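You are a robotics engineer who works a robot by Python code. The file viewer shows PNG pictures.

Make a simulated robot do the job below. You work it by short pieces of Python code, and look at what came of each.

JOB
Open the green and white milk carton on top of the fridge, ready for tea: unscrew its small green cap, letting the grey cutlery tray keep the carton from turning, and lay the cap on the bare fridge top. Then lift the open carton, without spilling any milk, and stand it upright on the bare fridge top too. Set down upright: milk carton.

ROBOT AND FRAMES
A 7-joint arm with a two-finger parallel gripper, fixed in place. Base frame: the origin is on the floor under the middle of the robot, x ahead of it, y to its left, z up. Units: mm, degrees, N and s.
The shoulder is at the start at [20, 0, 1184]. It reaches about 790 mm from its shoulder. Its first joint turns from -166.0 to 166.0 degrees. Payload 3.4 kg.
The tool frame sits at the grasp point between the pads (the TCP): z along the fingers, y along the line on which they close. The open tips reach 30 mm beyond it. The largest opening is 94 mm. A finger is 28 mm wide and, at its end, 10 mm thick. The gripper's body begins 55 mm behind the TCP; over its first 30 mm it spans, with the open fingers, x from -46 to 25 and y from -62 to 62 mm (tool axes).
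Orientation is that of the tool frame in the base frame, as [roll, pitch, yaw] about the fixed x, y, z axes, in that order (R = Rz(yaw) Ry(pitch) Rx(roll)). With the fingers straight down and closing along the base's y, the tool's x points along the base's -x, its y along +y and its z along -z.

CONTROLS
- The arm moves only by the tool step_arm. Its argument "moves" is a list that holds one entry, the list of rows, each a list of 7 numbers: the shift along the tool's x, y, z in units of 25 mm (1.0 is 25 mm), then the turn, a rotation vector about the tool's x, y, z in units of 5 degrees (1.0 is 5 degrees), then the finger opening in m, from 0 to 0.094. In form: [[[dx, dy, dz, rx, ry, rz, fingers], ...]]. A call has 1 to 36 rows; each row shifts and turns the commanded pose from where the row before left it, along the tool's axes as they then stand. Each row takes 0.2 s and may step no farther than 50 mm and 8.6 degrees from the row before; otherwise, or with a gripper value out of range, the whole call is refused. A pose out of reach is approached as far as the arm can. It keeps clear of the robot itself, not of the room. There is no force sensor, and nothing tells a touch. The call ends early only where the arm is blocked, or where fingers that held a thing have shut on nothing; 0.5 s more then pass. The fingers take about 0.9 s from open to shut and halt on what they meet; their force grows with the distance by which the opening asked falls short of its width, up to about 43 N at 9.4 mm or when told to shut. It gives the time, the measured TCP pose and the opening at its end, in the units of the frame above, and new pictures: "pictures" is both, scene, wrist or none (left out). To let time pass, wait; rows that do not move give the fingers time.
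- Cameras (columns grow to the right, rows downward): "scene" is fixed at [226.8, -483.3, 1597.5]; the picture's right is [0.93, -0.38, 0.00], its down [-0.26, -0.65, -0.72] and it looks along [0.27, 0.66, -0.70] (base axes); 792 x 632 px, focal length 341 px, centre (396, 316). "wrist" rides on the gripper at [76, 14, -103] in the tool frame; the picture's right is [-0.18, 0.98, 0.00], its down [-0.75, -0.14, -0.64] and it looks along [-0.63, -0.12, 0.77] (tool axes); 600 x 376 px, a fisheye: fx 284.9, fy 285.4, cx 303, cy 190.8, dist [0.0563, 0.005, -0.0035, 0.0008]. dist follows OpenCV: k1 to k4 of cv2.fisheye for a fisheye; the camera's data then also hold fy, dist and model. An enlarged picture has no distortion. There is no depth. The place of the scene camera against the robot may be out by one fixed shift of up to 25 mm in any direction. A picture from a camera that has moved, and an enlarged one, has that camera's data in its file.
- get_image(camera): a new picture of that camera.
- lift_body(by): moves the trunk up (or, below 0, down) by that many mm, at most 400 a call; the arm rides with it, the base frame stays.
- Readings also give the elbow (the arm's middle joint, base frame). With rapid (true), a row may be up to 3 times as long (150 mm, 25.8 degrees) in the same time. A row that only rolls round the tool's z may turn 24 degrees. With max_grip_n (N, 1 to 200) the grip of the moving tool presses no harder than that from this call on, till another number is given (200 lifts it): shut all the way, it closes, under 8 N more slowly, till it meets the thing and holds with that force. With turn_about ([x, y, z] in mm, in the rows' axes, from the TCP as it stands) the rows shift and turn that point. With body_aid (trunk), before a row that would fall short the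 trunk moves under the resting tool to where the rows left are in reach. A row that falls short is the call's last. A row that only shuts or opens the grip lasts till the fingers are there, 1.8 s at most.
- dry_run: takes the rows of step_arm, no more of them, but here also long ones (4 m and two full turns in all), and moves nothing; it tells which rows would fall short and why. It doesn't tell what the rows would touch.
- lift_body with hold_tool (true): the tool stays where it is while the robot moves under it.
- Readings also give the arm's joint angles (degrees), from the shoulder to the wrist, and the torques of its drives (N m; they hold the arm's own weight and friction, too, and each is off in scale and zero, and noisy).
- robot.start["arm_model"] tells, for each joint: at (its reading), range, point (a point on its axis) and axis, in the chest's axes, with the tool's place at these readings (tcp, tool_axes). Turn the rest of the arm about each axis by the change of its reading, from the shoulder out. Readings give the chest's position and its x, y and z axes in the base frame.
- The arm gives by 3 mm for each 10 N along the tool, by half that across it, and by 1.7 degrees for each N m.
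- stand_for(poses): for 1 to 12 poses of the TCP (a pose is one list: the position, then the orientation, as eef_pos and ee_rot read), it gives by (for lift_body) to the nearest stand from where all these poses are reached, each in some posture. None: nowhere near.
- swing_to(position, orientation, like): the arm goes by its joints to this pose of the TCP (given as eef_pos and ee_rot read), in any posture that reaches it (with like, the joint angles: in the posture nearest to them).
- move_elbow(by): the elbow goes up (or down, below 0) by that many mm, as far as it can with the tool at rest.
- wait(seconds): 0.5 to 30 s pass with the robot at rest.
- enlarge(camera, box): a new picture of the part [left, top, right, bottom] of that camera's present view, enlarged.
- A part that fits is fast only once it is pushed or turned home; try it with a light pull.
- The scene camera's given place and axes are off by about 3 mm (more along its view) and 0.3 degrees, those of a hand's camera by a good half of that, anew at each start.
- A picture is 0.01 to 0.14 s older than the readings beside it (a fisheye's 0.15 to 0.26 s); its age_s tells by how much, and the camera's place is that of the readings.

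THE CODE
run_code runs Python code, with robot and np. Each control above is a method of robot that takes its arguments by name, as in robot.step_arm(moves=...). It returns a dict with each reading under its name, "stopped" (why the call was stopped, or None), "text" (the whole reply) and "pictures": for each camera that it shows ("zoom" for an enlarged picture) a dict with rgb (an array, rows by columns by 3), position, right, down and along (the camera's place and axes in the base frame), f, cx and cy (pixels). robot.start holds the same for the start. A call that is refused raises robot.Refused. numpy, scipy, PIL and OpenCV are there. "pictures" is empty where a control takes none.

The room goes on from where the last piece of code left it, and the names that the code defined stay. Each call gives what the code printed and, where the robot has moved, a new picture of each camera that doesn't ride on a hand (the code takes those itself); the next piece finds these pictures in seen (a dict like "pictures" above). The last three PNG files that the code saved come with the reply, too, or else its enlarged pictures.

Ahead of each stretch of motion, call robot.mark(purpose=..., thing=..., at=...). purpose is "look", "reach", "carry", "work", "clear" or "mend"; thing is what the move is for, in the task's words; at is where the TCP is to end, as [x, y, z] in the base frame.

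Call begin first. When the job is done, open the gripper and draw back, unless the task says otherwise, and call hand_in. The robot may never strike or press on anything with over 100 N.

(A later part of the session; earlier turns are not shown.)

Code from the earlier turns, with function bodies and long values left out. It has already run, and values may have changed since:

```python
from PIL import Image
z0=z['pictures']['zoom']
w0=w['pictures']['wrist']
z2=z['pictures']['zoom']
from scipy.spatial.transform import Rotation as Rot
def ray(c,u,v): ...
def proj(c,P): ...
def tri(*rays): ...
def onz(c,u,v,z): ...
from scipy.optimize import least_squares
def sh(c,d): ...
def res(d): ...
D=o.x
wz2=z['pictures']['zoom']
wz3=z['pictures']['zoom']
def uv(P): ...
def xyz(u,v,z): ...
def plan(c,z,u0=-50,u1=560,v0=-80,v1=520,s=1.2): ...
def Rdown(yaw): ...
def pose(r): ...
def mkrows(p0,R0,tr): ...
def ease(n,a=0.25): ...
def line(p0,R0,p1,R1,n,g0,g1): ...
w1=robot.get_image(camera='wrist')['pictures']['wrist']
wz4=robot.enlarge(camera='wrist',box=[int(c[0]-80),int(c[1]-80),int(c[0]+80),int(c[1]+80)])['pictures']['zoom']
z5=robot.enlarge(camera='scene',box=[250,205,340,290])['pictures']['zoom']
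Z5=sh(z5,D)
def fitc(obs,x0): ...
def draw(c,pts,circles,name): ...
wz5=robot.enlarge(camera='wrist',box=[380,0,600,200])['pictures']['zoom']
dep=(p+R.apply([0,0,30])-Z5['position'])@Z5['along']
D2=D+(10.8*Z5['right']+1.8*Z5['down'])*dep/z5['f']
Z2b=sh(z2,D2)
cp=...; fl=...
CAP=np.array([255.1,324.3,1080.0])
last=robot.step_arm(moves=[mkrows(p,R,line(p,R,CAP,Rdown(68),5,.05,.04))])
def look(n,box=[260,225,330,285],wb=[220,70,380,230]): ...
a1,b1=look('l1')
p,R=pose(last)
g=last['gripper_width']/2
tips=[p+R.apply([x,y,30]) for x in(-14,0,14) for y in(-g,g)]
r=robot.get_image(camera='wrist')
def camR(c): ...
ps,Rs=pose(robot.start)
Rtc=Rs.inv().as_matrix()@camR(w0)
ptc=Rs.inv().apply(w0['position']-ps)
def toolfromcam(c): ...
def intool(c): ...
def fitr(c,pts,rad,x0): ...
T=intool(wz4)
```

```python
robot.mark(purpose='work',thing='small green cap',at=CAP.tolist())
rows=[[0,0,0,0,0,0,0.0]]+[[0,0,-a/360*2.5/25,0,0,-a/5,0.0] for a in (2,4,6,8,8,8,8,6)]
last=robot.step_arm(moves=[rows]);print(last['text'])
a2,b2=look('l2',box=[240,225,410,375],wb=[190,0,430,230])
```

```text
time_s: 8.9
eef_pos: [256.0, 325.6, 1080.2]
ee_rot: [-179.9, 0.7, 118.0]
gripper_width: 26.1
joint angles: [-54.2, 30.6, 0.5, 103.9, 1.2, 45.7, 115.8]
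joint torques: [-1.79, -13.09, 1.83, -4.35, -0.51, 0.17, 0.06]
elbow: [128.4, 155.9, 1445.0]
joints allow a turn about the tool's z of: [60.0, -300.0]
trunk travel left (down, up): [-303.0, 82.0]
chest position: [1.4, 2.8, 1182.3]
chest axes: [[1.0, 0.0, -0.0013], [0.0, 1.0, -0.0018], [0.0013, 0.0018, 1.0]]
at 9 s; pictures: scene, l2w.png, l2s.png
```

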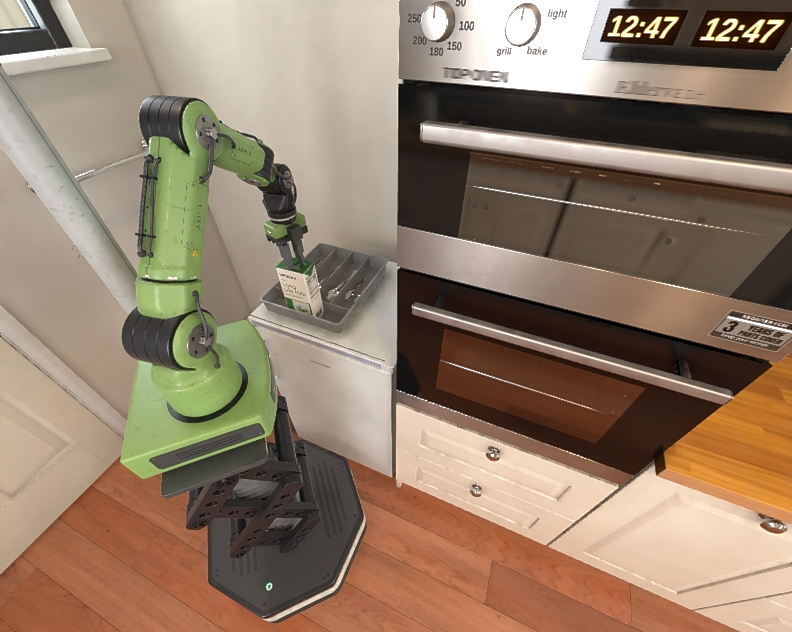

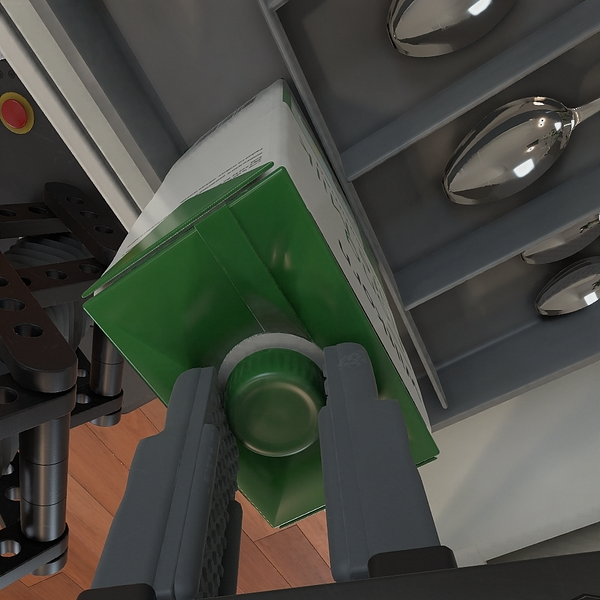

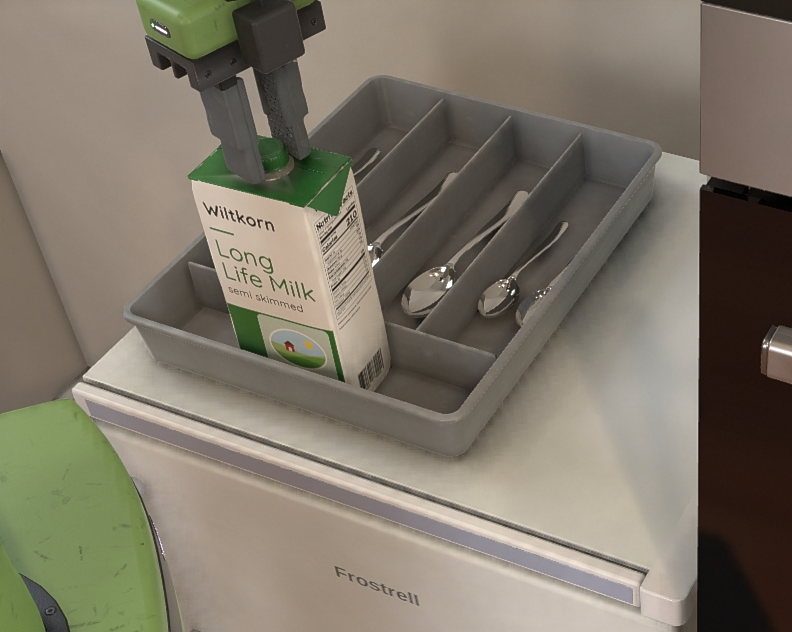

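```python
robot.mark(purpose='work',thing='small green cap',at=[255.1,324.3,1082.5])
def turnrows(total,n,a):
    s=np.diff(np.r_[0,ease(n,a)])*total
    return [[0,0,-float(x)/360*3/25,0,0,-float(x)/5,0.0] for x in s]
try:
    last=robot.step_arm(moves=[turnrows(280,20,.15)])
except robot.Refused as e:
    print('refused',e)
    last=robot.step_arm(moves=[turnrows(280,35,.05)])
print(last['text'])
a3,b3=look('l3',wb=[200,40,400,240])
```

```text
time_s: 13.3
eef_pos: [255.5, 326.1, 1082.8]
ee_rot: [179.6, 0.5, 38.0]
gripper_width: 26.1
joint angles: [-75.3, 34.8, -37.4, 102.7, -28.9, 45.1, -153.6]
joint torques: [-0.57, -11.3, -1.62, -4.44, 0.3, 0.02, 0.09]
elbow: [91.0, 195.0, 1433.8]
joints allow a turn about the tool's z of: [340.0, -20.0]
trunk travel left (down, up): [-303.0, 82.0]
chest position: [0.7, 1.0, 1183.4]
chest axes: [[1.0, 0.0, -0.0008], [0.0, 1.0, -0.0018], [0.0008, 0.0018, 1.0]]
at 13 s; pictures: scene, l3w.png, l3s.png
```

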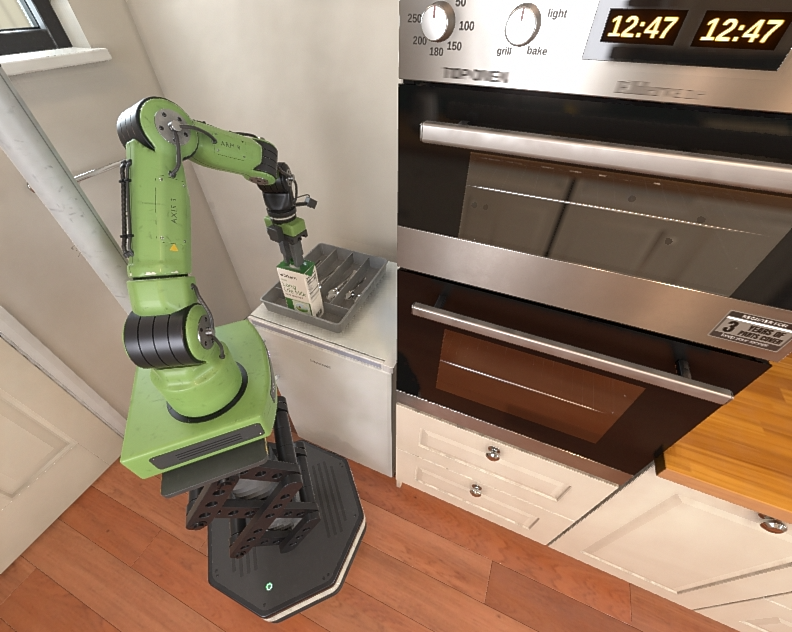

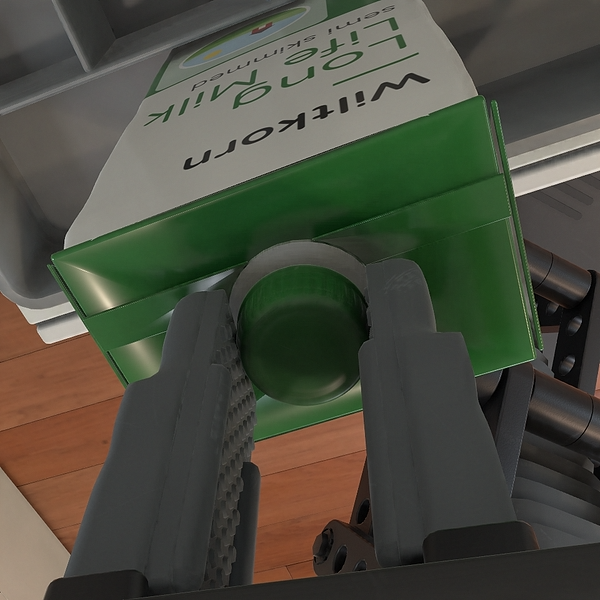

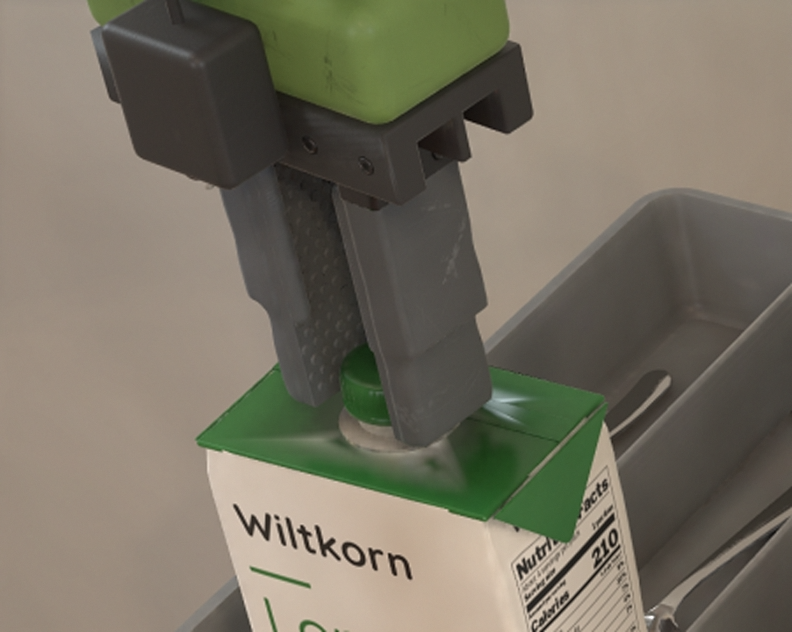

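```python
robot.mark(purpose='work',thing='small green cap',at=[255.1,324.3,1091])
rows=[[0,0,-dz/25,0,0,-a/5,0.0] for dz,a in ((0.05,5),(0.3,5),(2,0),(3,0),(3,0))]
last=robot.step_arm(moves=[rows]);print(last['text'])
a4,b4=look('l4',wb=[200,40,400,240])
```

```text
time_s: 14.7
eef_pos: [256.8, 326.2, 1090.5]
ee_rot: [179.7, 0.4, 48.0]
gripper_width: 26.1
joint angles: [-76.1, 34.2, -38.7, 102.2, -29.9, 46.0, -163.0]
joint torques: [-0.01, -11.53, -0.7, -4.7, -0.06, 0.21, 0.11]
elbow: [92.8, 193.2, 1434.5]
joints allow a turn about the tool's z of: [350.0, -10.0]
trunk travel left (down, up): [-303.0, 82.0]
chest position: [0.7, 1.1, 1183.5]
chest axes: [[1.0, 0.0, -0.0009], [0.0, 1.0, -0.0019], [0.0009, 0.0019, 1.0]]
at 15 s; pictures: scene, l4w.png, l4s.png
```

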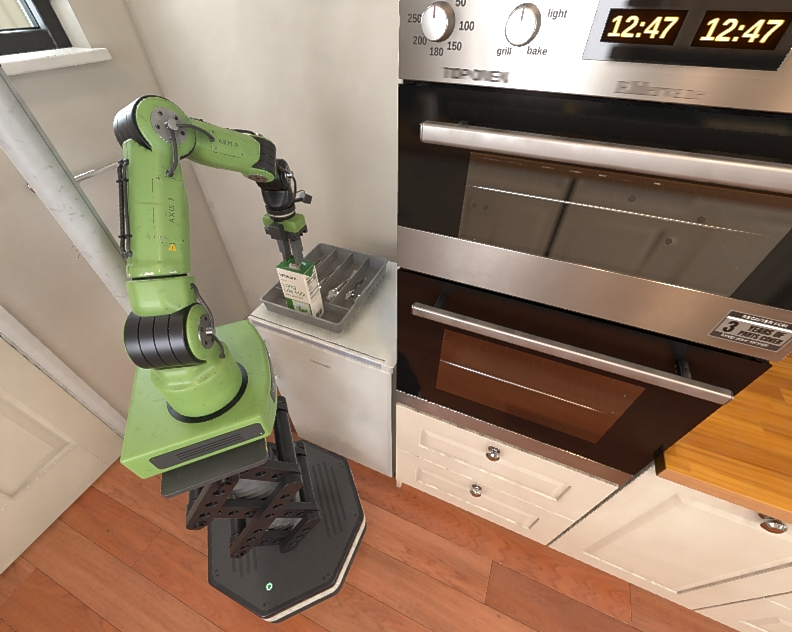

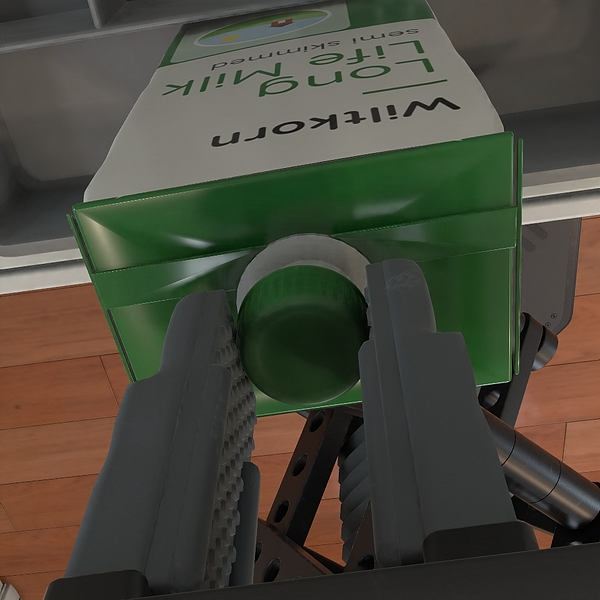

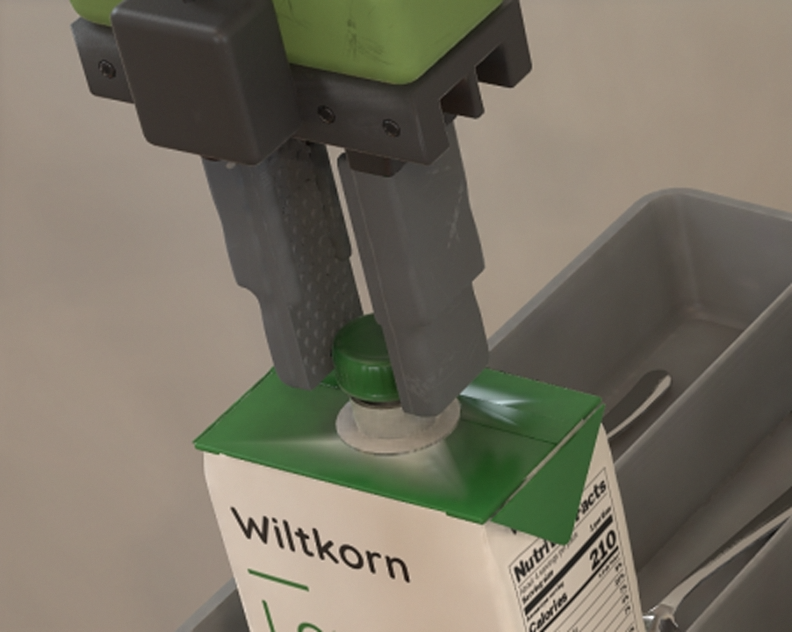

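```python
Z0b=sh(z0,D2)
print(tri(ray(Z0b,648,568),ray(wz2,188,393),ray(wz5,192,543)),tri(ray(Z0b,648,568),ray(wz5,192,543)))
print(tri(ray(Z0b,82,378),ray(wz3,248,190)))
from math import comb
def bez(Ps,n,a=.25):
    Ps=np.array(Ps,float);k=len(Ps)-1;t=np.linspace(0,1,1001)[:,None]
    B=sum(comb(k,i)*t**i*(1-t)**(k-i)*Ps[i] for i in range(k+1))
    L=np.r_[0,np.cumsum(np.linalg.norm(np.diff(B,axis=0),axis=1))]
    return np.array([np.interp(ease(n,a)*L[-1],L,B[:,j]) for j in range(3)]).T
def boxpts(x,y,z): return np.array([[a,b,c] for a in np.linspace(*x,4) for b in np.linspace(*y,4) for c in np.linspace(*z,5)])
def hand(g): return np.vstack([boxpts((-14,14),(g/2,g/2+16),(-55,30)),boxpts((-14,14),(-g/2-16,-g/2),(-55,30)),boxpts((-46,25),(-62,62),(-130,-55)),boxpts((50,105),(-15,40),(-135,-85))])
def dbox(Q,lo,hi): return np.linalg.norm(np.maximum(0,np.maximum(np.array(lo)-Q,Q-np.array(hi))),axis=1).min()
def clear(tr,cart=((122,35,852),(215,98,1060))):
    for P,R,g in tr:
        Q=np.array([uv(q) for q in P+R.apply(hand(max(g*1000,26)))])
        print(uv(P),round(R.as_euler('xyz',degrees=True)[2]),'oven %.0f tray %.0f carton %.0f'%(497-Q[:,0].max(),dbox(Q,(26,26,850),(313,380,906)),dbox(Q,*cart)))
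p,R=pose(last);q=uv(p);print(q)
n=25
pts=bez([p,p+[0,0,50],xyz(300,60,1150),xyz(392,55,1090),xyz(392,55,1000),xyz(392,55,893)],n,.25)
ys=np.r_[48,48-168*ease(n-1,.15)]
tr=[(P,Rdown(y),0.0) for P,y in zip(pts,ys)]
clear(tr);rows=mkrows(p,R,tr);print(np.abs(rows).max(0));print(robot.dry_run(moves=[rows])['text'])
```

```text
(array([416.17,  68.54, 852.48]), [array([-0.05, -0.05, -0.05]), array([-0.54,  1.29, -1.24]), array([ 0.59, -1.23,  1.29])]) (array([416.23,  67.5 , 853.9 ]), [array([-0.45, -0.02, -0.13]), array([0.45, 0.02, 0.13])])
(array([ 88.77, 397.05, 851.31]), [array([0.08, 0.03, 0.03]), array([-0.08, -0.03, -0.03])])
[ 169.79   70.47 1090.5 ]
[ 169.81   70.47 1091.35] 48 oven 263 tray 155 carton 1
[ 170.16   70.44 1094.65] 47 oven 263 tray 159 carton 5
[ 172.75   70.23 1101.8 ] 44 oven 262 tray 166 carton 12
[ 181.18   69.57 1111.19] 38 oven 251 tray 175 carton 21
[ 196.48   68.4  1119.11] 30 oven 234 tray 183 carton 29
[ 216.21   66.92 1123.56] 21 oven 202 tray 188 carton 34
[ 237.24   65.37 1124.38] 13 oven 170 tray 188 carton 34
[ 258.19   63.86 1122.13] 5 oven 141 tray 186 carton 34
[ 278.67   62.41 1117.17] -3 oven 113 tray 181 carton 43
[ 298.35   61.04 1109.62] -11 oven 89 tray 174 carton 59
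[ 316.87   59.78 1099.56] -20 oven 68 tray 164 carton 77
[ 333.83   58.65 1087.03] -28 oven 51 tray 151 carton 97
[ 348.82   57.67 1072.19] -36 oven 38 tray 137 carton 104
[ 361.48   56.86 1055.31] -44 oven 30 tray 124 carton 112
[ 371.65   56.22 1036.81] -52 oven 19 tray 109 carton 113
[ 379.35   55.75 1017.15] -61 oven 13 tray 93 carton 107
[384.82  55.42 996.74] -69 oven 10 tray 77 carton 104
[388.41  55.21 975.92] -77 oven 12 tray 63 carton 102
[390.53  55.08 954.9 ] -85 oven 17 tray 52 carton 100
[391.56  55.02 934.64] -93 oven 25 tray 48 carton 100
[391.91  55.   917.36] -102 oven 35 tray 47 carton 100
[391.99  55.   904.69] -110 oven 38 tray 47 carton 101
[392.    55.   897.12] -116 oven 38 tray 46 carton 104
[392.    55.   893.84] -119 oven 39 tray 43 carton 105
[392.  55. 893.] -120 oven 39 tray 43 carton 105
[0.59 0.8  0.84 0.06 0.08 1.64 0.  ]
every row is in reach
at 15 s; pictures: scene
```

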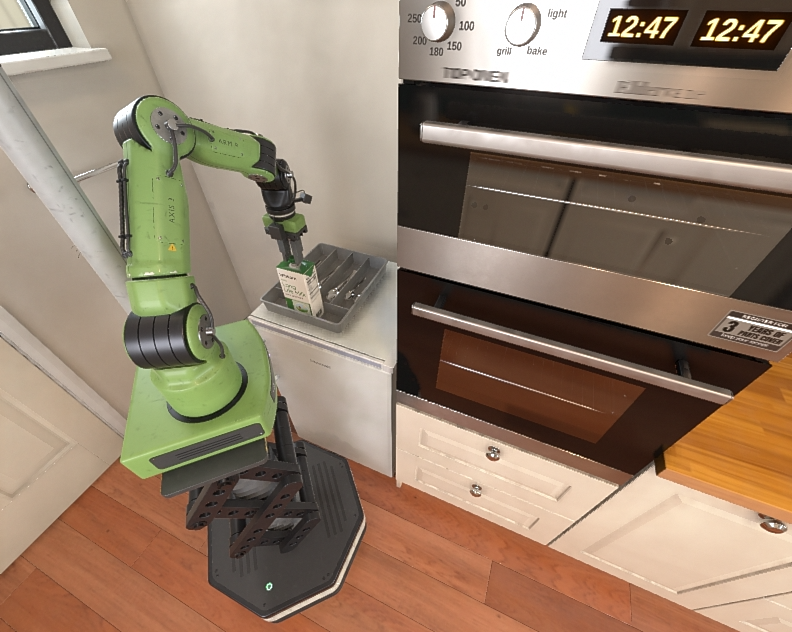

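```python
n=25
pts=bez([p,p+[0,0,55],xyz(260,62,1140),xyz(320,57,1060),xyz(385,55,1000),xyz(385,55,893)],n,.3)
ys=np.r_[48,48-168*ease(n-3,.1),-120,-120]
tr=[(P,Rdown(y),0.0) for P,y in zip(pts,ys)]
clear(tr);rows=mkrows(p,R,tr);print(np.abs(rows).max(0));print(robot.dry_run(moves=[rows])['text'])
```

```text
[ 169.8    70.47 1091.21] 48 oven 263 tray 155 carton 1
[ 169.91   70.46 1093.63] 47 oven 264 tray 158 carton 4
[ 170.78   70.38 1099.12] 40 oven 262 tray 163 carton 9
[ 174.5    70.03 1107.87] 32 oven 256 tray 172 carton 18
[ 184.53   69.11 1116.99] 23 oven 236 tray 181 carton 27
[ 201.15   67.61 1121.31] 15 oven 208 tray 185 carton 31
[ 220.75   65.89 1119.36] 6 oven 179 tray 183 carton 29
[ 240.31   64.23 1112.79] -2 oven 152 tray 177 carton 23
[ 258.73   62.74 1103.33] -11 oven 129 tray 167 carton 21
[ 276.     61.4  1091.88] -19 oven 109 tray 156 carton 36
[ 292.18   60.21 1078.92] -28 oven 93 tray 143 carton 55
[ 307.34   59.16 1064.76] -36 oven 80 tray 129 carton 72
[ 321.46   58.24 1049.57] -45 oven 70 tray 114 carton 75
[ 334.52   57.44 1033.44] -53 oven 56 tray 98 carton 77
[ 346.44   56.76 1016.45] -61 oven 46 tray 81 carton 75
[357.08  56.2  998.63] -70 oven 38 tray 65 carton 76
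[366.29  55.76 980.02] -78 oven 35 tray 51 carton 79
[373.83  55.42 960.72] -87 oven 35 tray 40 carton 83
[379.32  55.2  941.69] -95 oven 39 tray 36 carton 87
[382.63  55.08 924.68] -104 oven 47 tray 38 carton 91
[384.24  55.02 911.09] -112 oven 46 tray 39 carton 94
[384.83  55.01 901.6 ] -119 oven 46 tray 40 carton 97
[384.98  55.   896.09] -120 oven 46 tray 40 carton 98
[385.   55.  893.7] -120 oven 46 tray 40 carton 98
[385.  55. 893.] -120 oven 46 tray 40 carton 98
[0.57 0.71 0.77 0.06 0.08 1.69 0.  ]
every row is in reach
at 15 s; pictures: scene
```

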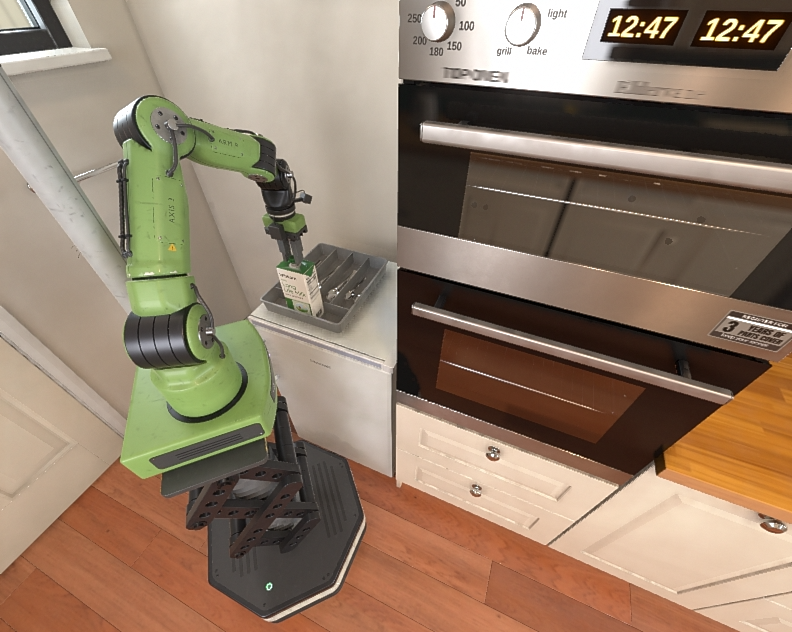

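```python
robot.mark(purpose='carry',thing='small green cap',at=xyz(385,55,882).tolist())
last=robot.step_arm(moves=[rows]);print(last['text']);print(uv(pose(last)[0]))
a5,b5=look('l5',box=[325,290,395,360],wb=[180,20,420,240])
b5c=sh(robot.enlarge(camera='scene',box=[272,248,322,288])['pictures']['zoom'],D2);Image.fromarray(b5c['rgb']).save('l5c.png')
```

```text
time_s: 20.0
eef_pos: [396.9, 162.8, 892.6]
ee_rot: [179.9, 0.2, -120.2]
gripper_width: 26.1
joint angles: [-35.7, 59.5, -23.0, 102.7, -21.0, 18.6, -29.3]
joint torques: [-0.4, -14.59, -1.14, -2.92, -0.01, 0.17, 0.08]
elbow: [263.2, 161.9, 1317.5]
joints allow a turn about the tool's z of: [210.0, -150.0]
trunk travel left (down, up): [-303.0, 82.0]
chest position: [2.8, 2.0, 1184.6]
chest axes: [[1.0, 0.0, -0.0016], [0.0, 1.0, -0.0015], [0.0016, 0.0015, 1.0]]
[384.37  53.67 892.6 ]
at 20 s; pictures: scene, l5w.png, l5s.png, l5c.png
```

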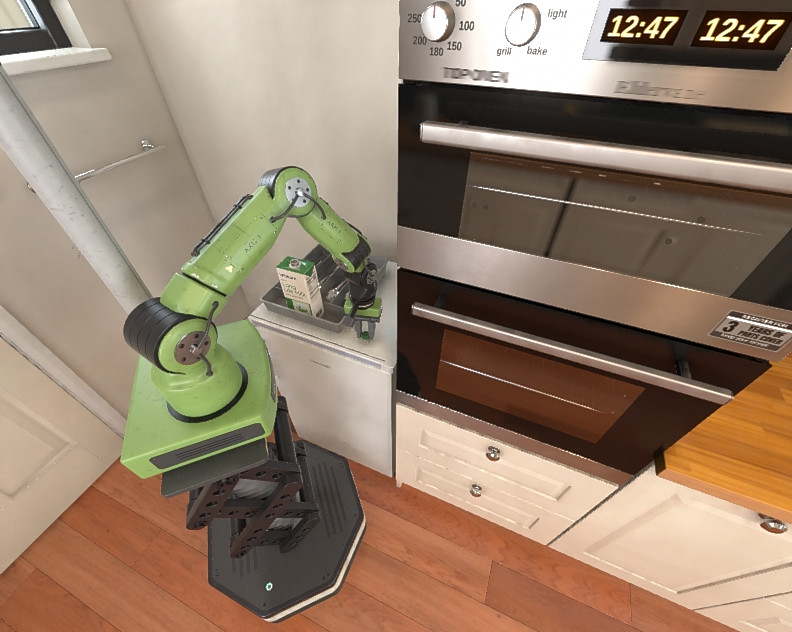

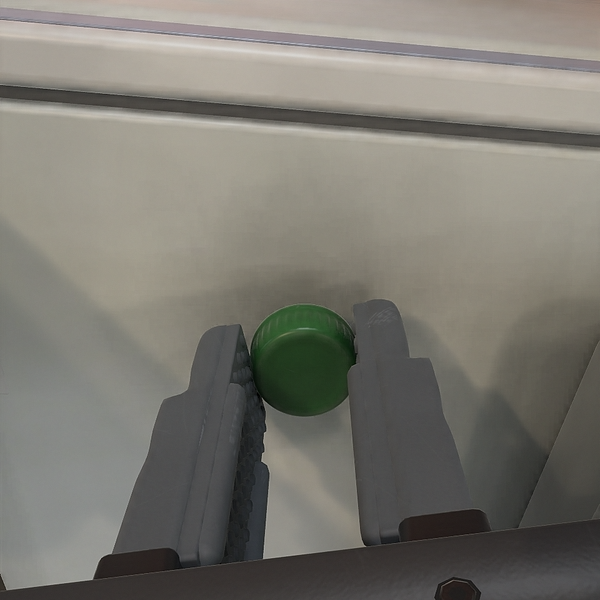

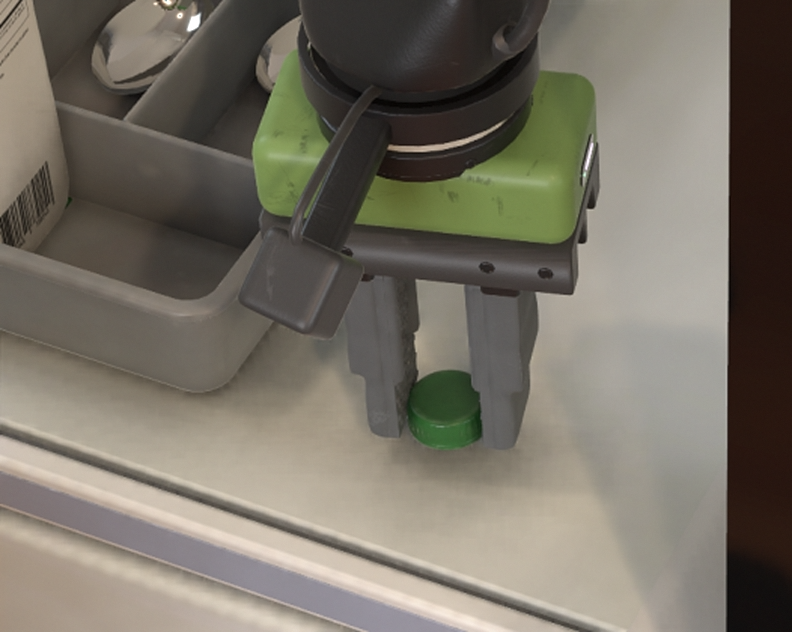

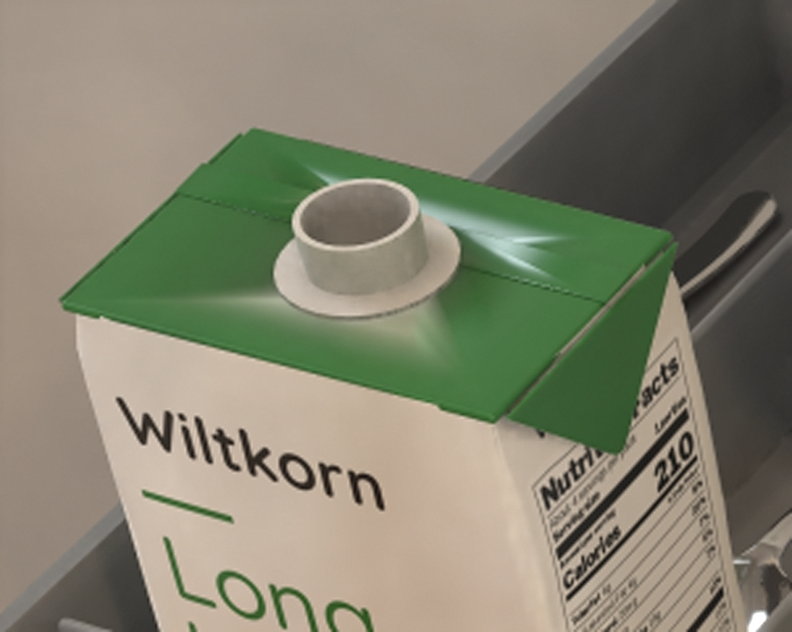

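```python
p,R=pose(last)
for y in(-13,13,-23,23): print(proj(b5,p+R.apply([13,y,30])))
print(proj(b5,p+R.apply([0,0,19])))
for zz in (846,849,852,855):
    print(zz,[uv(onz(a5,*q,zz))[:2] for q in [(0,98),(599,147)]],[uv(onz(b5,*q,zz))[:2] for q in [(0,422),(600,617)]],
     '| door',[uv(onz(a5,*q,zz))[:2] for q in [(0,86),(599,134)]],[uv(onz(b5,*q,zz))[:2] for q in [(0,435),(590,629)]])
C=[onz(b5c,*q,1045.7) for q in [(61,302),(497,421),(673,234),(251,128)]]
for c in C: print(c,uv(c))
CC=np.mean(C,0);d=C[1]-C[0]+C[2]-C[3];CY=np.degrees(np.arctan2(d[1],d[0]));print(CC,CY)
```

```text
[491.58 448.72]
[411.74 440.16]
[522.4  452.02]
[381.15 436.87]
[457.74 391.43]
846 [array([456.16,   5.67]), array([324.7 ,   5.66])] [array([238.68,   5.53]), array([454.49,   7.43])] | door [array([455.6 ,   3.42]), array([325.71,   3.1 ])] [array([241.8,   0.6]), array([453.58,   1.94])]
849 [array([454.88,   5.08]), array([326.07,   5.07])] [array([240.61,   3.37]), array([455.56,   5.27])] | door [array([454.33,   2.87]), array([327.06,   2.56])] [array([243.72,  -1.54]), array([454.66,  -0.2 ])]
852 [array([453.6 ,   4.49]), array([327.44,   4.48])] [array([242.55,   1.22]), array([456.63,   3.11])] | door [array([453.06,   2.32]), array([328.41,   2.02])] [array([245.64,  -3.67]), array([455.73,  -2.34])]
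855 [array([452.32,   3.9 ]), array([328.81,   3.89])] [array([244.48,  -0.94]), array([457.7 ,   0.94])] | door [array([451.79,   1.78]), array([329.76,   1.48])] [array([247.56,  -5.81]), array([456.8 ,  -4.48])]
[ 204.69  333.45 1045.7 ] [ 127.77   38.81 1045.7 ]
[ 267.54  271.57 1045.7 ] [ 215.96   39.37 1045.7 ]
[ 306.56  313.54 1045.7 ] [ 213.97   96.63 1045.7 ]
[ 243.69  374.2  1045.7 ] [ 126.62   95.21 1045.7 ]
[ 255.62  323.19 1045.7 ] -44.269375652280445
at 20 s; pictures: none, as the robot has not moved
```

```python
tgt=np.array([p[0],p[1],880.0])
robot.mark(purpose='carry',thing='small green cap',at=tgt.tolist())
last=robot.step_arm(moves=[mkrows(p,R,[(p+(tgt-p)*s,R,0.0) for s in (.25,.6,.85,1)])]);print(last['text'])
a6,b6=look('l6',box=[325,290,395,360],wb=[180,20,420,240])
```

```text
time_s: 21.0
eef_pos: [396.8, 163.3, 881.1]
ee_rot: [179.8, 0.1, -120.1]
gripper_width: 26.1
joint angles: [-35.5, 61.3, -22.5, 101.9, -20.8, 17.5, -29.1]
joint torques: [0.01, -13.11, -0.55, -2.94, 0.02, 0.05, 0.1]
elbow: [268.4, 162.5, 1309.8]
joints allow a turn about the tool's z of: [210.0, -150.0]
trunk travel left (down, up): [-303.0, 82.0]
chest position: [2.8, 2.0, 1184.6]
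chest axes: [[1.0, 0.0, -0.0016], [0.0, 1.0, -0.0015], [0.0016, 0.0015, 1.0]]
at 21 s; pictures: scene, l6w.png, l6s.png
```

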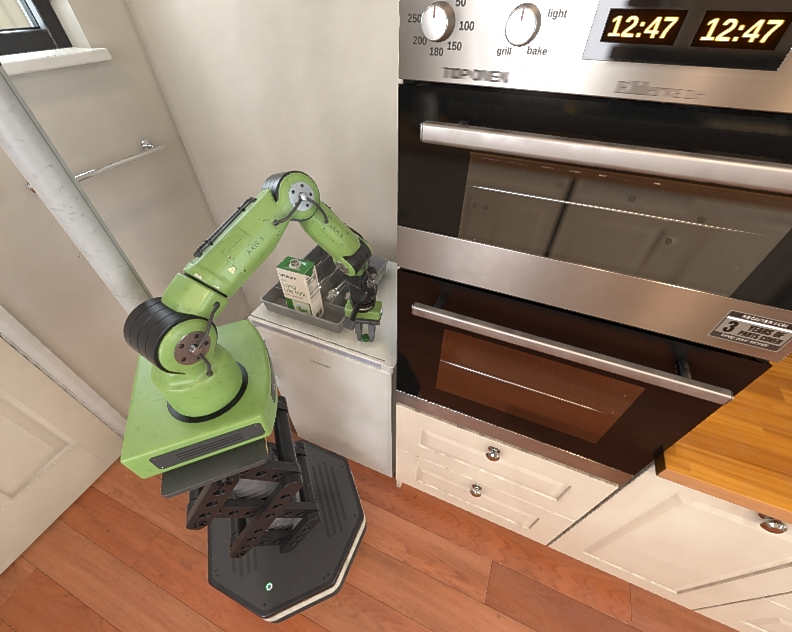

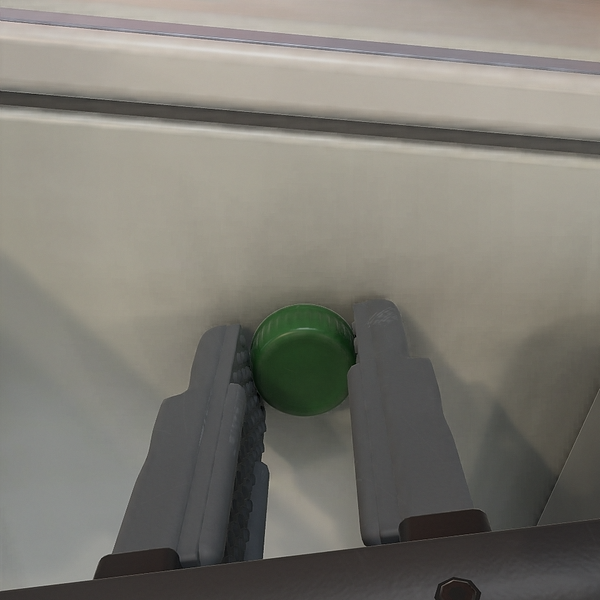

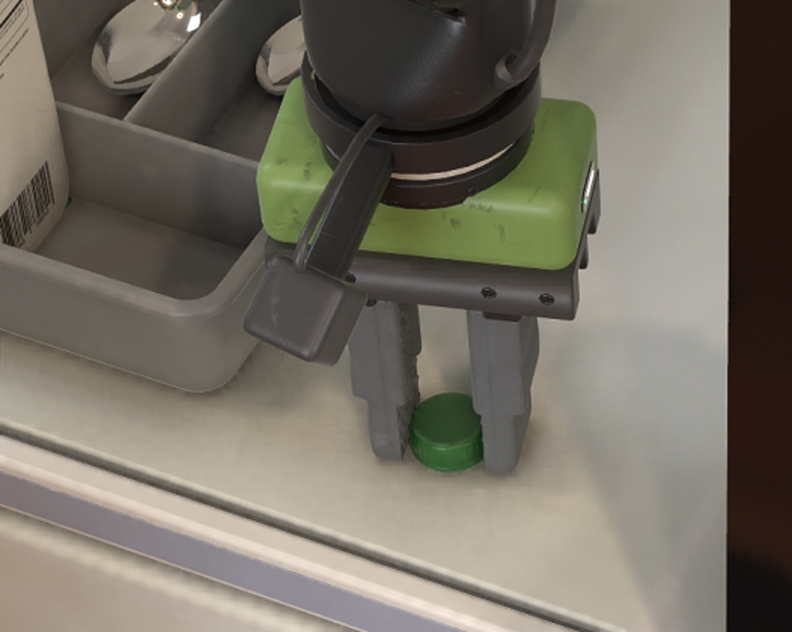

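```python
p,R=pose(last)
G=np.array([255.3,323.5,1030.]);GY=CY+180
n=22
pts=bez([p,p+[0,0,130],xyz(370,60,1130),xyz(230,66,1150),G+[0,0,95],G],n,.28)
ys=np.r_[-120.1,-120.1,-120.1+(GY-360+120.1)*ease(15,.12),[GY-360]*5]
gs=np.r_[[.042]*4,np.linspace(.042,.09,9),[.09]*9]
tr=[(P,Rdown(y),g) for P,y,g in zip(pts,ys,gs)]
clear(tr,((126,38,852),(216,97,1060)));rows=[[0,0,0,0,0,0,.042]]+mkrows(p,R,tr);print(np.abs(rows).max(0));print(robot.dry_run(moves=[rows])['text'])
```

```text
[383.95  53.96 882.22] -120 oven 47 tray 31 carton 96
[383.94  53.96 886.61] -120 oven 47 tray 32 carton 96
[383.85  53.99 896.69] -122 oven 47 tray 32 carton 97
[383.46  54.1  913.44] -129 oven 49 tray 32 carton 101
[382.26  54.37 936.1 ] -137 oven 51 tray 32 carton 104
[379.51  54.85 962.35] -145 oven 49 tray 36 carton 98
[374.67  55.54 989.17] -153 oven 49 tray 56 carton 92
[ 367.22   56.42 1015.38] -160 oven 54 tray 80 carton 85
[ 356.58   57.48 1040.45] -168 oven 63 tray 104 carton 83
[ 342.29   58.71 1063.61] -176 oven 78 tray 128 carton 78
[ 324.17   60.06 1083.89] 176 oven 97 tray 148 carton 62
[ 302.4    61.49 1100.19] 168 oven 122 tray 164 carton 45
[ 277.66   62.93 1111.44] 160 oven 151 tray 175 carton 35
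[ 250.98   64.3  1116.55] 152 oven 184 tray 181 carton 28
[ 223.95   65.54 1114.14] 144 oven 218 tray 178 carton 26
[ 199.44   66.53 1102.62] 138 oven 249 tray 167 carton 19
[ 182.21   67.14 1082.91] 136 oven 268 tray 147 carton 15
[ 174.05   67.4  1061.87] 136 oven 276 tray 126 carton 15
[ 171.34   67.48 1045.43] 136 oven 279 tray 109 carton 15
[ 170.72   67.5  1035.44] 136 oven 280 tray 99 carton 15
[ 170.64   67.5  1031.1 ] 136 oven 280 tray 95 carton 15
[ 170.64   67.5  1030.  ] 136 oven 280 tray 94 carton 15
[1.02 0.61 1.07 0.04 0.02 1.57 0.09]
every row is in reach
at 21 s; pictures: scene
```

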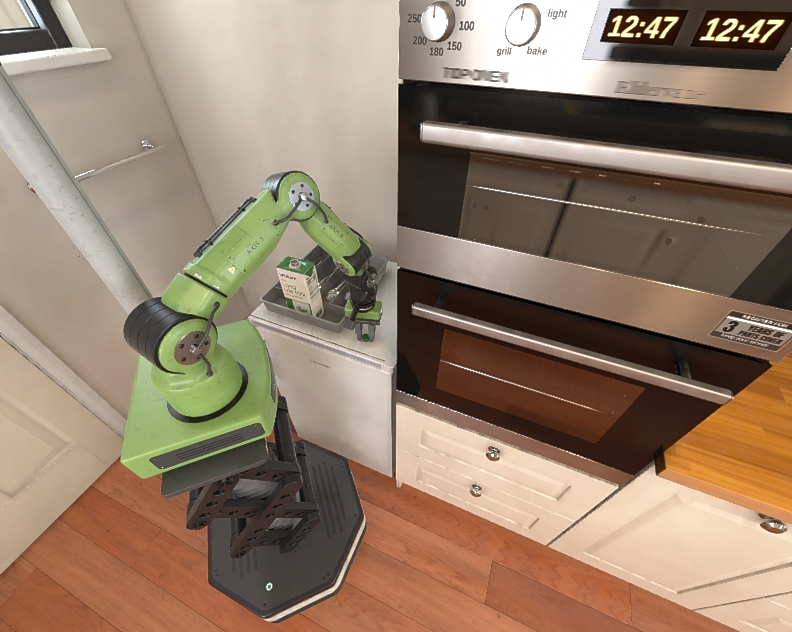

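```python
robot.mark(purpose='clear',thing='small green cap',at=p.tolist())
last=robot.step_arm(moves=[rows[:1]]);print(last['gripper_width'],last['stopped'])
if last['gripper_width']>36:
    robot.mark(purpose='reach',thing='milk carton',at=G.tolist())
    last=robot.step_arm(moves=[rows[1:]]);print(last['text'])
a7,b7=look('l7',box=[240,225,410,375],wb=[150,0,460,280])
b7c=sh(robot.enlarge(camera='scene',box=[260,235,330,295])['pictures']['zoom'],D2);Image.fromarray(b7c['rgb']).save('l7c.png')
```

```text
42.1 None
time_s: 26.5
eef_pos: [255.5, 324.4, 1030.6]
ee_rot: [-179.9, 0.1, 135.5]
gripper_width: 90.5
joint angles: [-53.9, 36.3, 0.1, 107.4, 0.2, 36.2, 98.4]
joint torques: [-0.25, -12.6, 0.72, -4.45, -0.05, 0.08, 0.07]
elbow: [147.4, 176.6, 1422.8]
joints allow a turn about the tool's z of: [80.0, -280.0]
trunk travel left (down, up): [-303.0, 82.0]
chest position: [1.8, 1.2, 1183.1]
chest axes: [[1.0, 0.0, -0.001], [0.0, 1.0, -0.0019], [0.001, 0.0019, 1.0]]
at 27 s; pictures: scene, l7w.png, l7s.png, l7c.png
```

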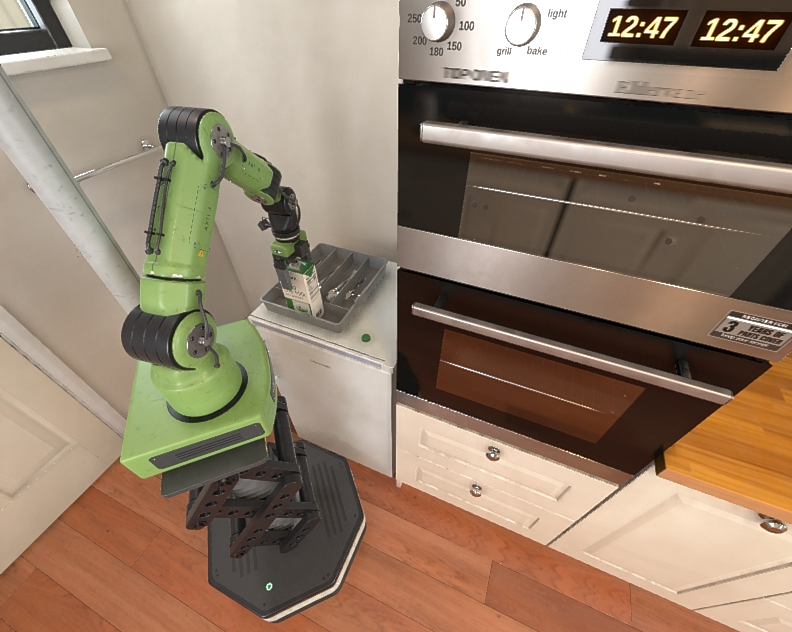

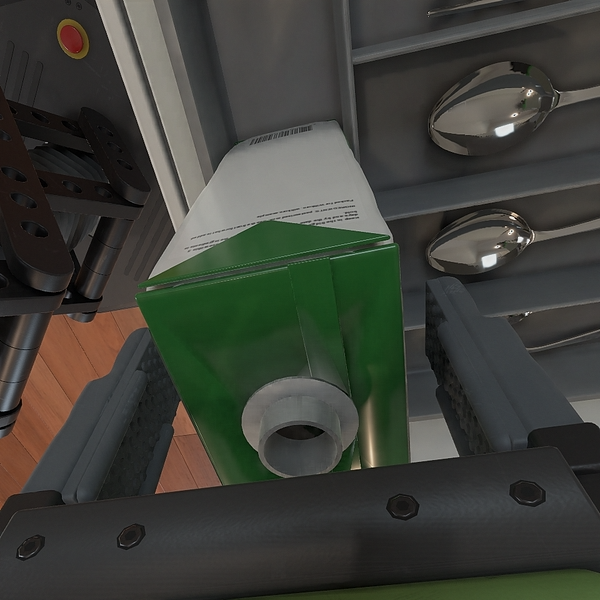

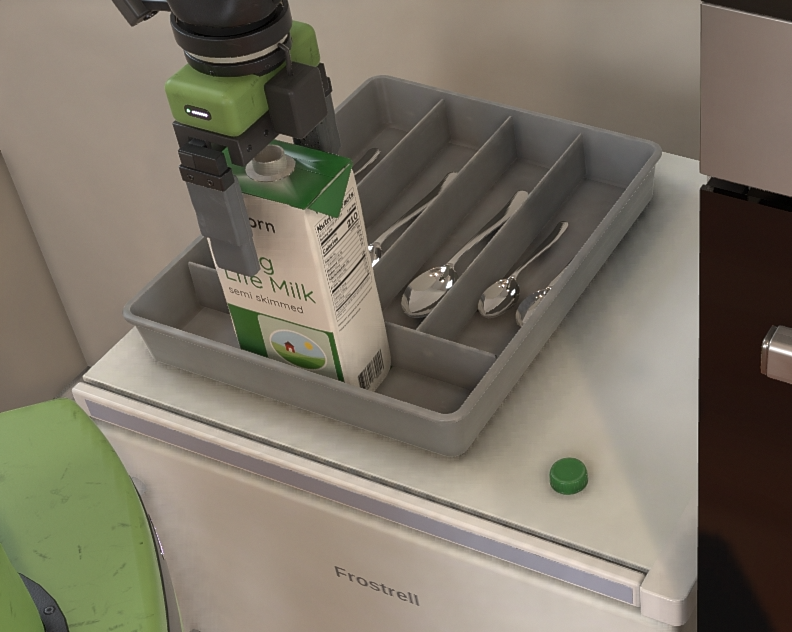

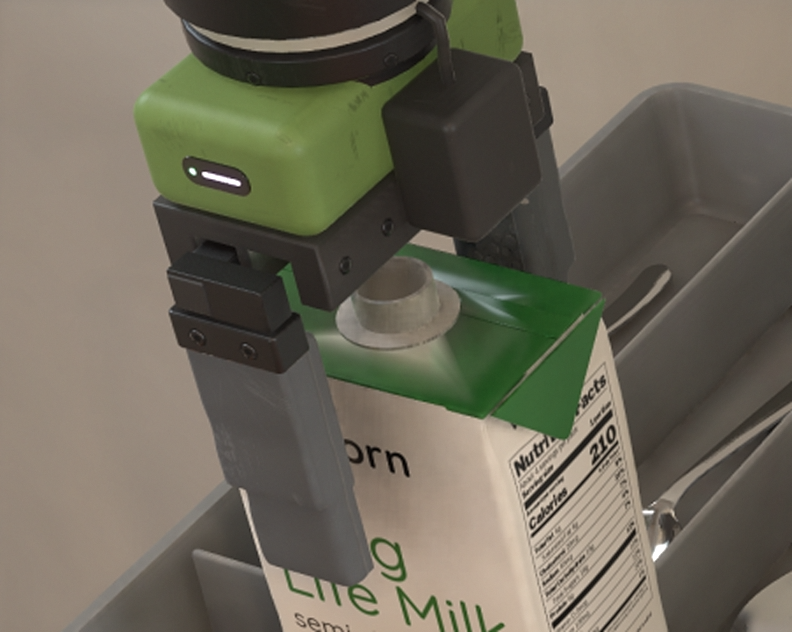

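```python
T=intool(a7)
for zz in(-15,-16.5):
    print([onz(T,*q,zz) for q in [(137,294),(397,245),(222,482),(410,462)]])
print(fitr(T,[(242,420),(252,395),(275,380),(300,376),(330,383),(352,400),(359,422),(247,442)],15.8,[0,0,-16]))
```

```text
[array([ 41.75, -27.07, -15.  ]), array([ 41.91,  28.46, -15.  ]), array([-20.86, -26.96, -15.  ]), array([-22.61,  29.77, -15.  ])]
[array([ 42.33, -26.37, -16.5 ]), array([ 42.49,  28.21, -16.5 ]), array([-19.21, -26.26, -16.5 ]), array([-20.92,  29.5 , -16.5 ])]
(array([ -1.11,   0.82, -16.01]), array([-0.35, -0.02,  0.18,  0.13, -0.14, -0.07,  0.03,  0.22]))
at 27 s; pictures: none, as the robot has not moved
```

```python
robot.mark(purpose='reach',thing='milk carton',at=G.tolist())
last=robot.step_arm(moves=[[[0,1.3/25,0,0,0,0,.075],[0,0,0,0,0,0,0.0]]],max_grip_n=15);print(last['text'])
gr=last
a8=robot.enlarge(camera='wrist',box=[150,0,460,280])['pictures']['zoom'];Image.fromarray(a8['rgb']).save('l8w.png')
PL=xyz(398,160,1028)
if 48<last['gripper_width']<66:
    robot.mark(purpose='carry',thing='milk carton',at=PL.tolist())
    last=robot.step_arm(moves=[[[0,0,-d/25,0,0,0,0.0] for d in (1.5,3.5,5,5,3)]]);print(last['text'])
a9,b9=look('l9',box=[240,225,410,375],wb=[150,0,460,280])
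```

```text
time_s: 29.3
eef_pos: [257.6, 324.6, 1029.0]
ee_rot: [-179.9, 0.2, 135.6]
gripper_width: 64.4
joint angles: [-53.9, 36.5, 0.2, 107.1, 0.3, 36.4, 98.3]
joint torques: [-0.8, -12.69, 1.62, -3.41, -0.29, 0.29, 0.04]
elbow: [148.5, 177.5, 1419.2]
joints allow a turn about the tool's z of: [80.0, -280.0]
trunk travel left (down, up): [-303.0, 82.0]
chest position: [2.1, 1.0, 1183.1]
chest axes: [[1.0, -0.0001, -0.0012], [0.0001, 1.0, -0.0018], [0.0012, 0.0018, 1.0]]
time_s: 30.6
eef_pos: [257.2, 325.2, 1047.8]
ee_rot: [-179.8, 0.2, 135.6]
gripper_width: 64.4
joint angles: [-53.8, 34.2, 0.3, 106.4, 0.5, 39.4, 98.2]
joint torques: [-0.36, -15.36, 0.97, -5.78, 0.06, 0.16, 0.03]
elbow: [146.5, 169.9, 1431.3]
joints allow a turn about the tool's z of: [80.0, -280.0]
trunk travel left (down, up): [-303.0, 82.0]
chest position: [2.1, 1.6, 1183.1]
chest axes: [[1.0, 0.0, -0.0012], [0.0, 1.0, -0.0023], [0.0012, 0.0023, 1.0]]
at 31 s; pictures: scene, l8w.png, l9w.png, l9s.png
```

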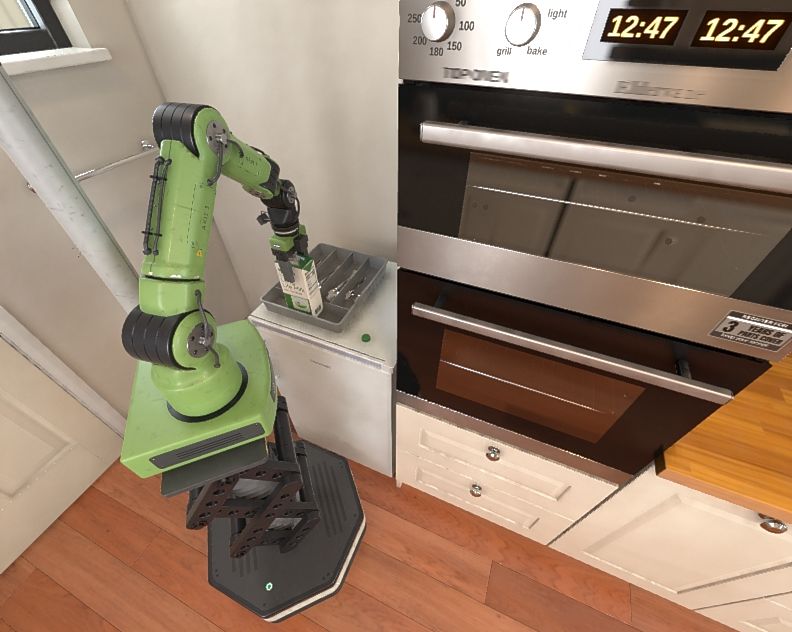

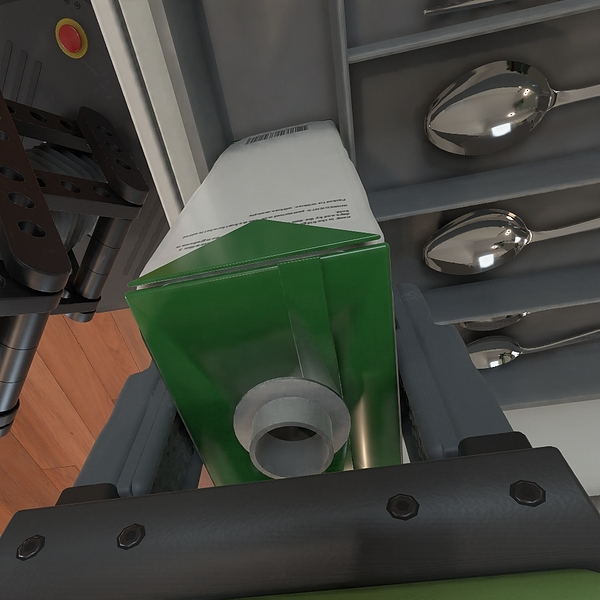

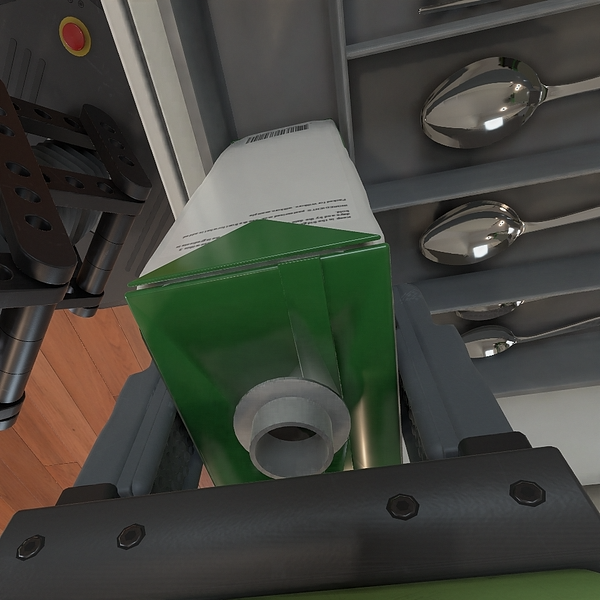

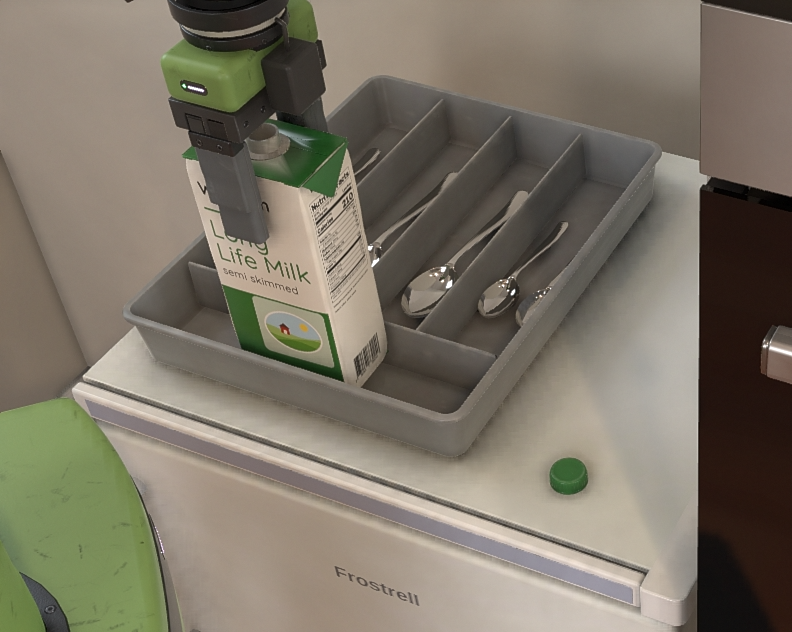

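```python
p,R=pose(last)
PL=xyz(398,160,1026)
def curve(Ps):
    Ps=np.array(Ps,float);k=len(Ps)-1;t=np.linspace(0,1,300)[:,None]
    return sum(comb(k,i)*t**i*(1-t)**(k-i)*Ps[i] for i in range(k+1))
def at(P,z): return np.array([P[0],P[1],z])
Bz=np.vstack([curve([p,at(p,1085)]),curve([at(p,1085),at(p,1125),at(p,1120)*.85+.15*at(PL,1120),at(PL,1125),at(PL,1135),at(PL,1050)]),curve([at(PL,1050),PL])])
L=np.r_[0,np.cumsum(np.linalg.norm(np.diff(Bz,axis=0),axis=1))]
pts=np.array([np.interp(ease(32,.3)*L[-1],L,Bz[:,j]) for j in range(3)]).T
tr=[(P,R,0.0) for P in pts]
for P in pts:
    Q=np.array([uv(q) for q in P+R.apply(boxpts((-46,46),(-32,32),(100,178)))]);print(uv(P),'tray %.0f'%dbox(Q,(26,26,850),(313,380,906)))
rows=mkrows(p,R,tr);print(robot.dry_run(moves=[rows])['text'])
```

```text
[ 170.78   70.04 1048.27] tray 0
[ 170.78   70.04 1049.58] tray 0
[ 170.78   70.04 1052.48] tray 0
[ 170.78   70.04 1057.55] tray 0
[ 170.78   70.04 1065.13] tray 0
[ 170.78   70.04 1075.31] tray 0
[ 170.86   70.08 1087.9 ] tray 4
[ 175.43   71.88 1101.29] tray 17
[ 187.73   76.75 1109.7 ] tray 25
[ 202.36   82.55 1114.06] tray 30
[ 217.38   88.49 1116.7 ] tray 32
[ 232.51   94.48 1118.47] tray 34
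[ 247.69  100.49 1119.72] tray 35
[ 262.9   106.51 1120.59] tray 36
[ 278.11  112.54 1121.14] tray 37
[ 293.33  118.56 1121.4 ] tray 37
[ 308.56  124.59 1121.32] tray 37
[ 323.77  130.61 1120.82] tray 37
[ 338.96  136.63 1119.74] tray 35
[ 354.07  142.61 1117.76] tray 33
[ 368.92  148.49 1114.19] tray 32
[ 382.75  153.96 1107.48] tray 33
[ 392.8   157.94 1095.47] tray 36
[ 396.89  159.56 1080.35] tray 38
[ 397.87  159.95 1065.89] tray 39
[ 398.    160.   1053.34] tray 39
[ 398.    160.   1043.19] tray 39
[ 398.    160.   1035.65] tray 39
[ 398.    160.   1030.62] tray 39
[ 398.    160.   1027.75] tray 39
[ 398.    160.   1026.46] tray 39
[ 398.  160. 1026.] tray 39
every row is in reach
at 31 s; pictures: scene
```

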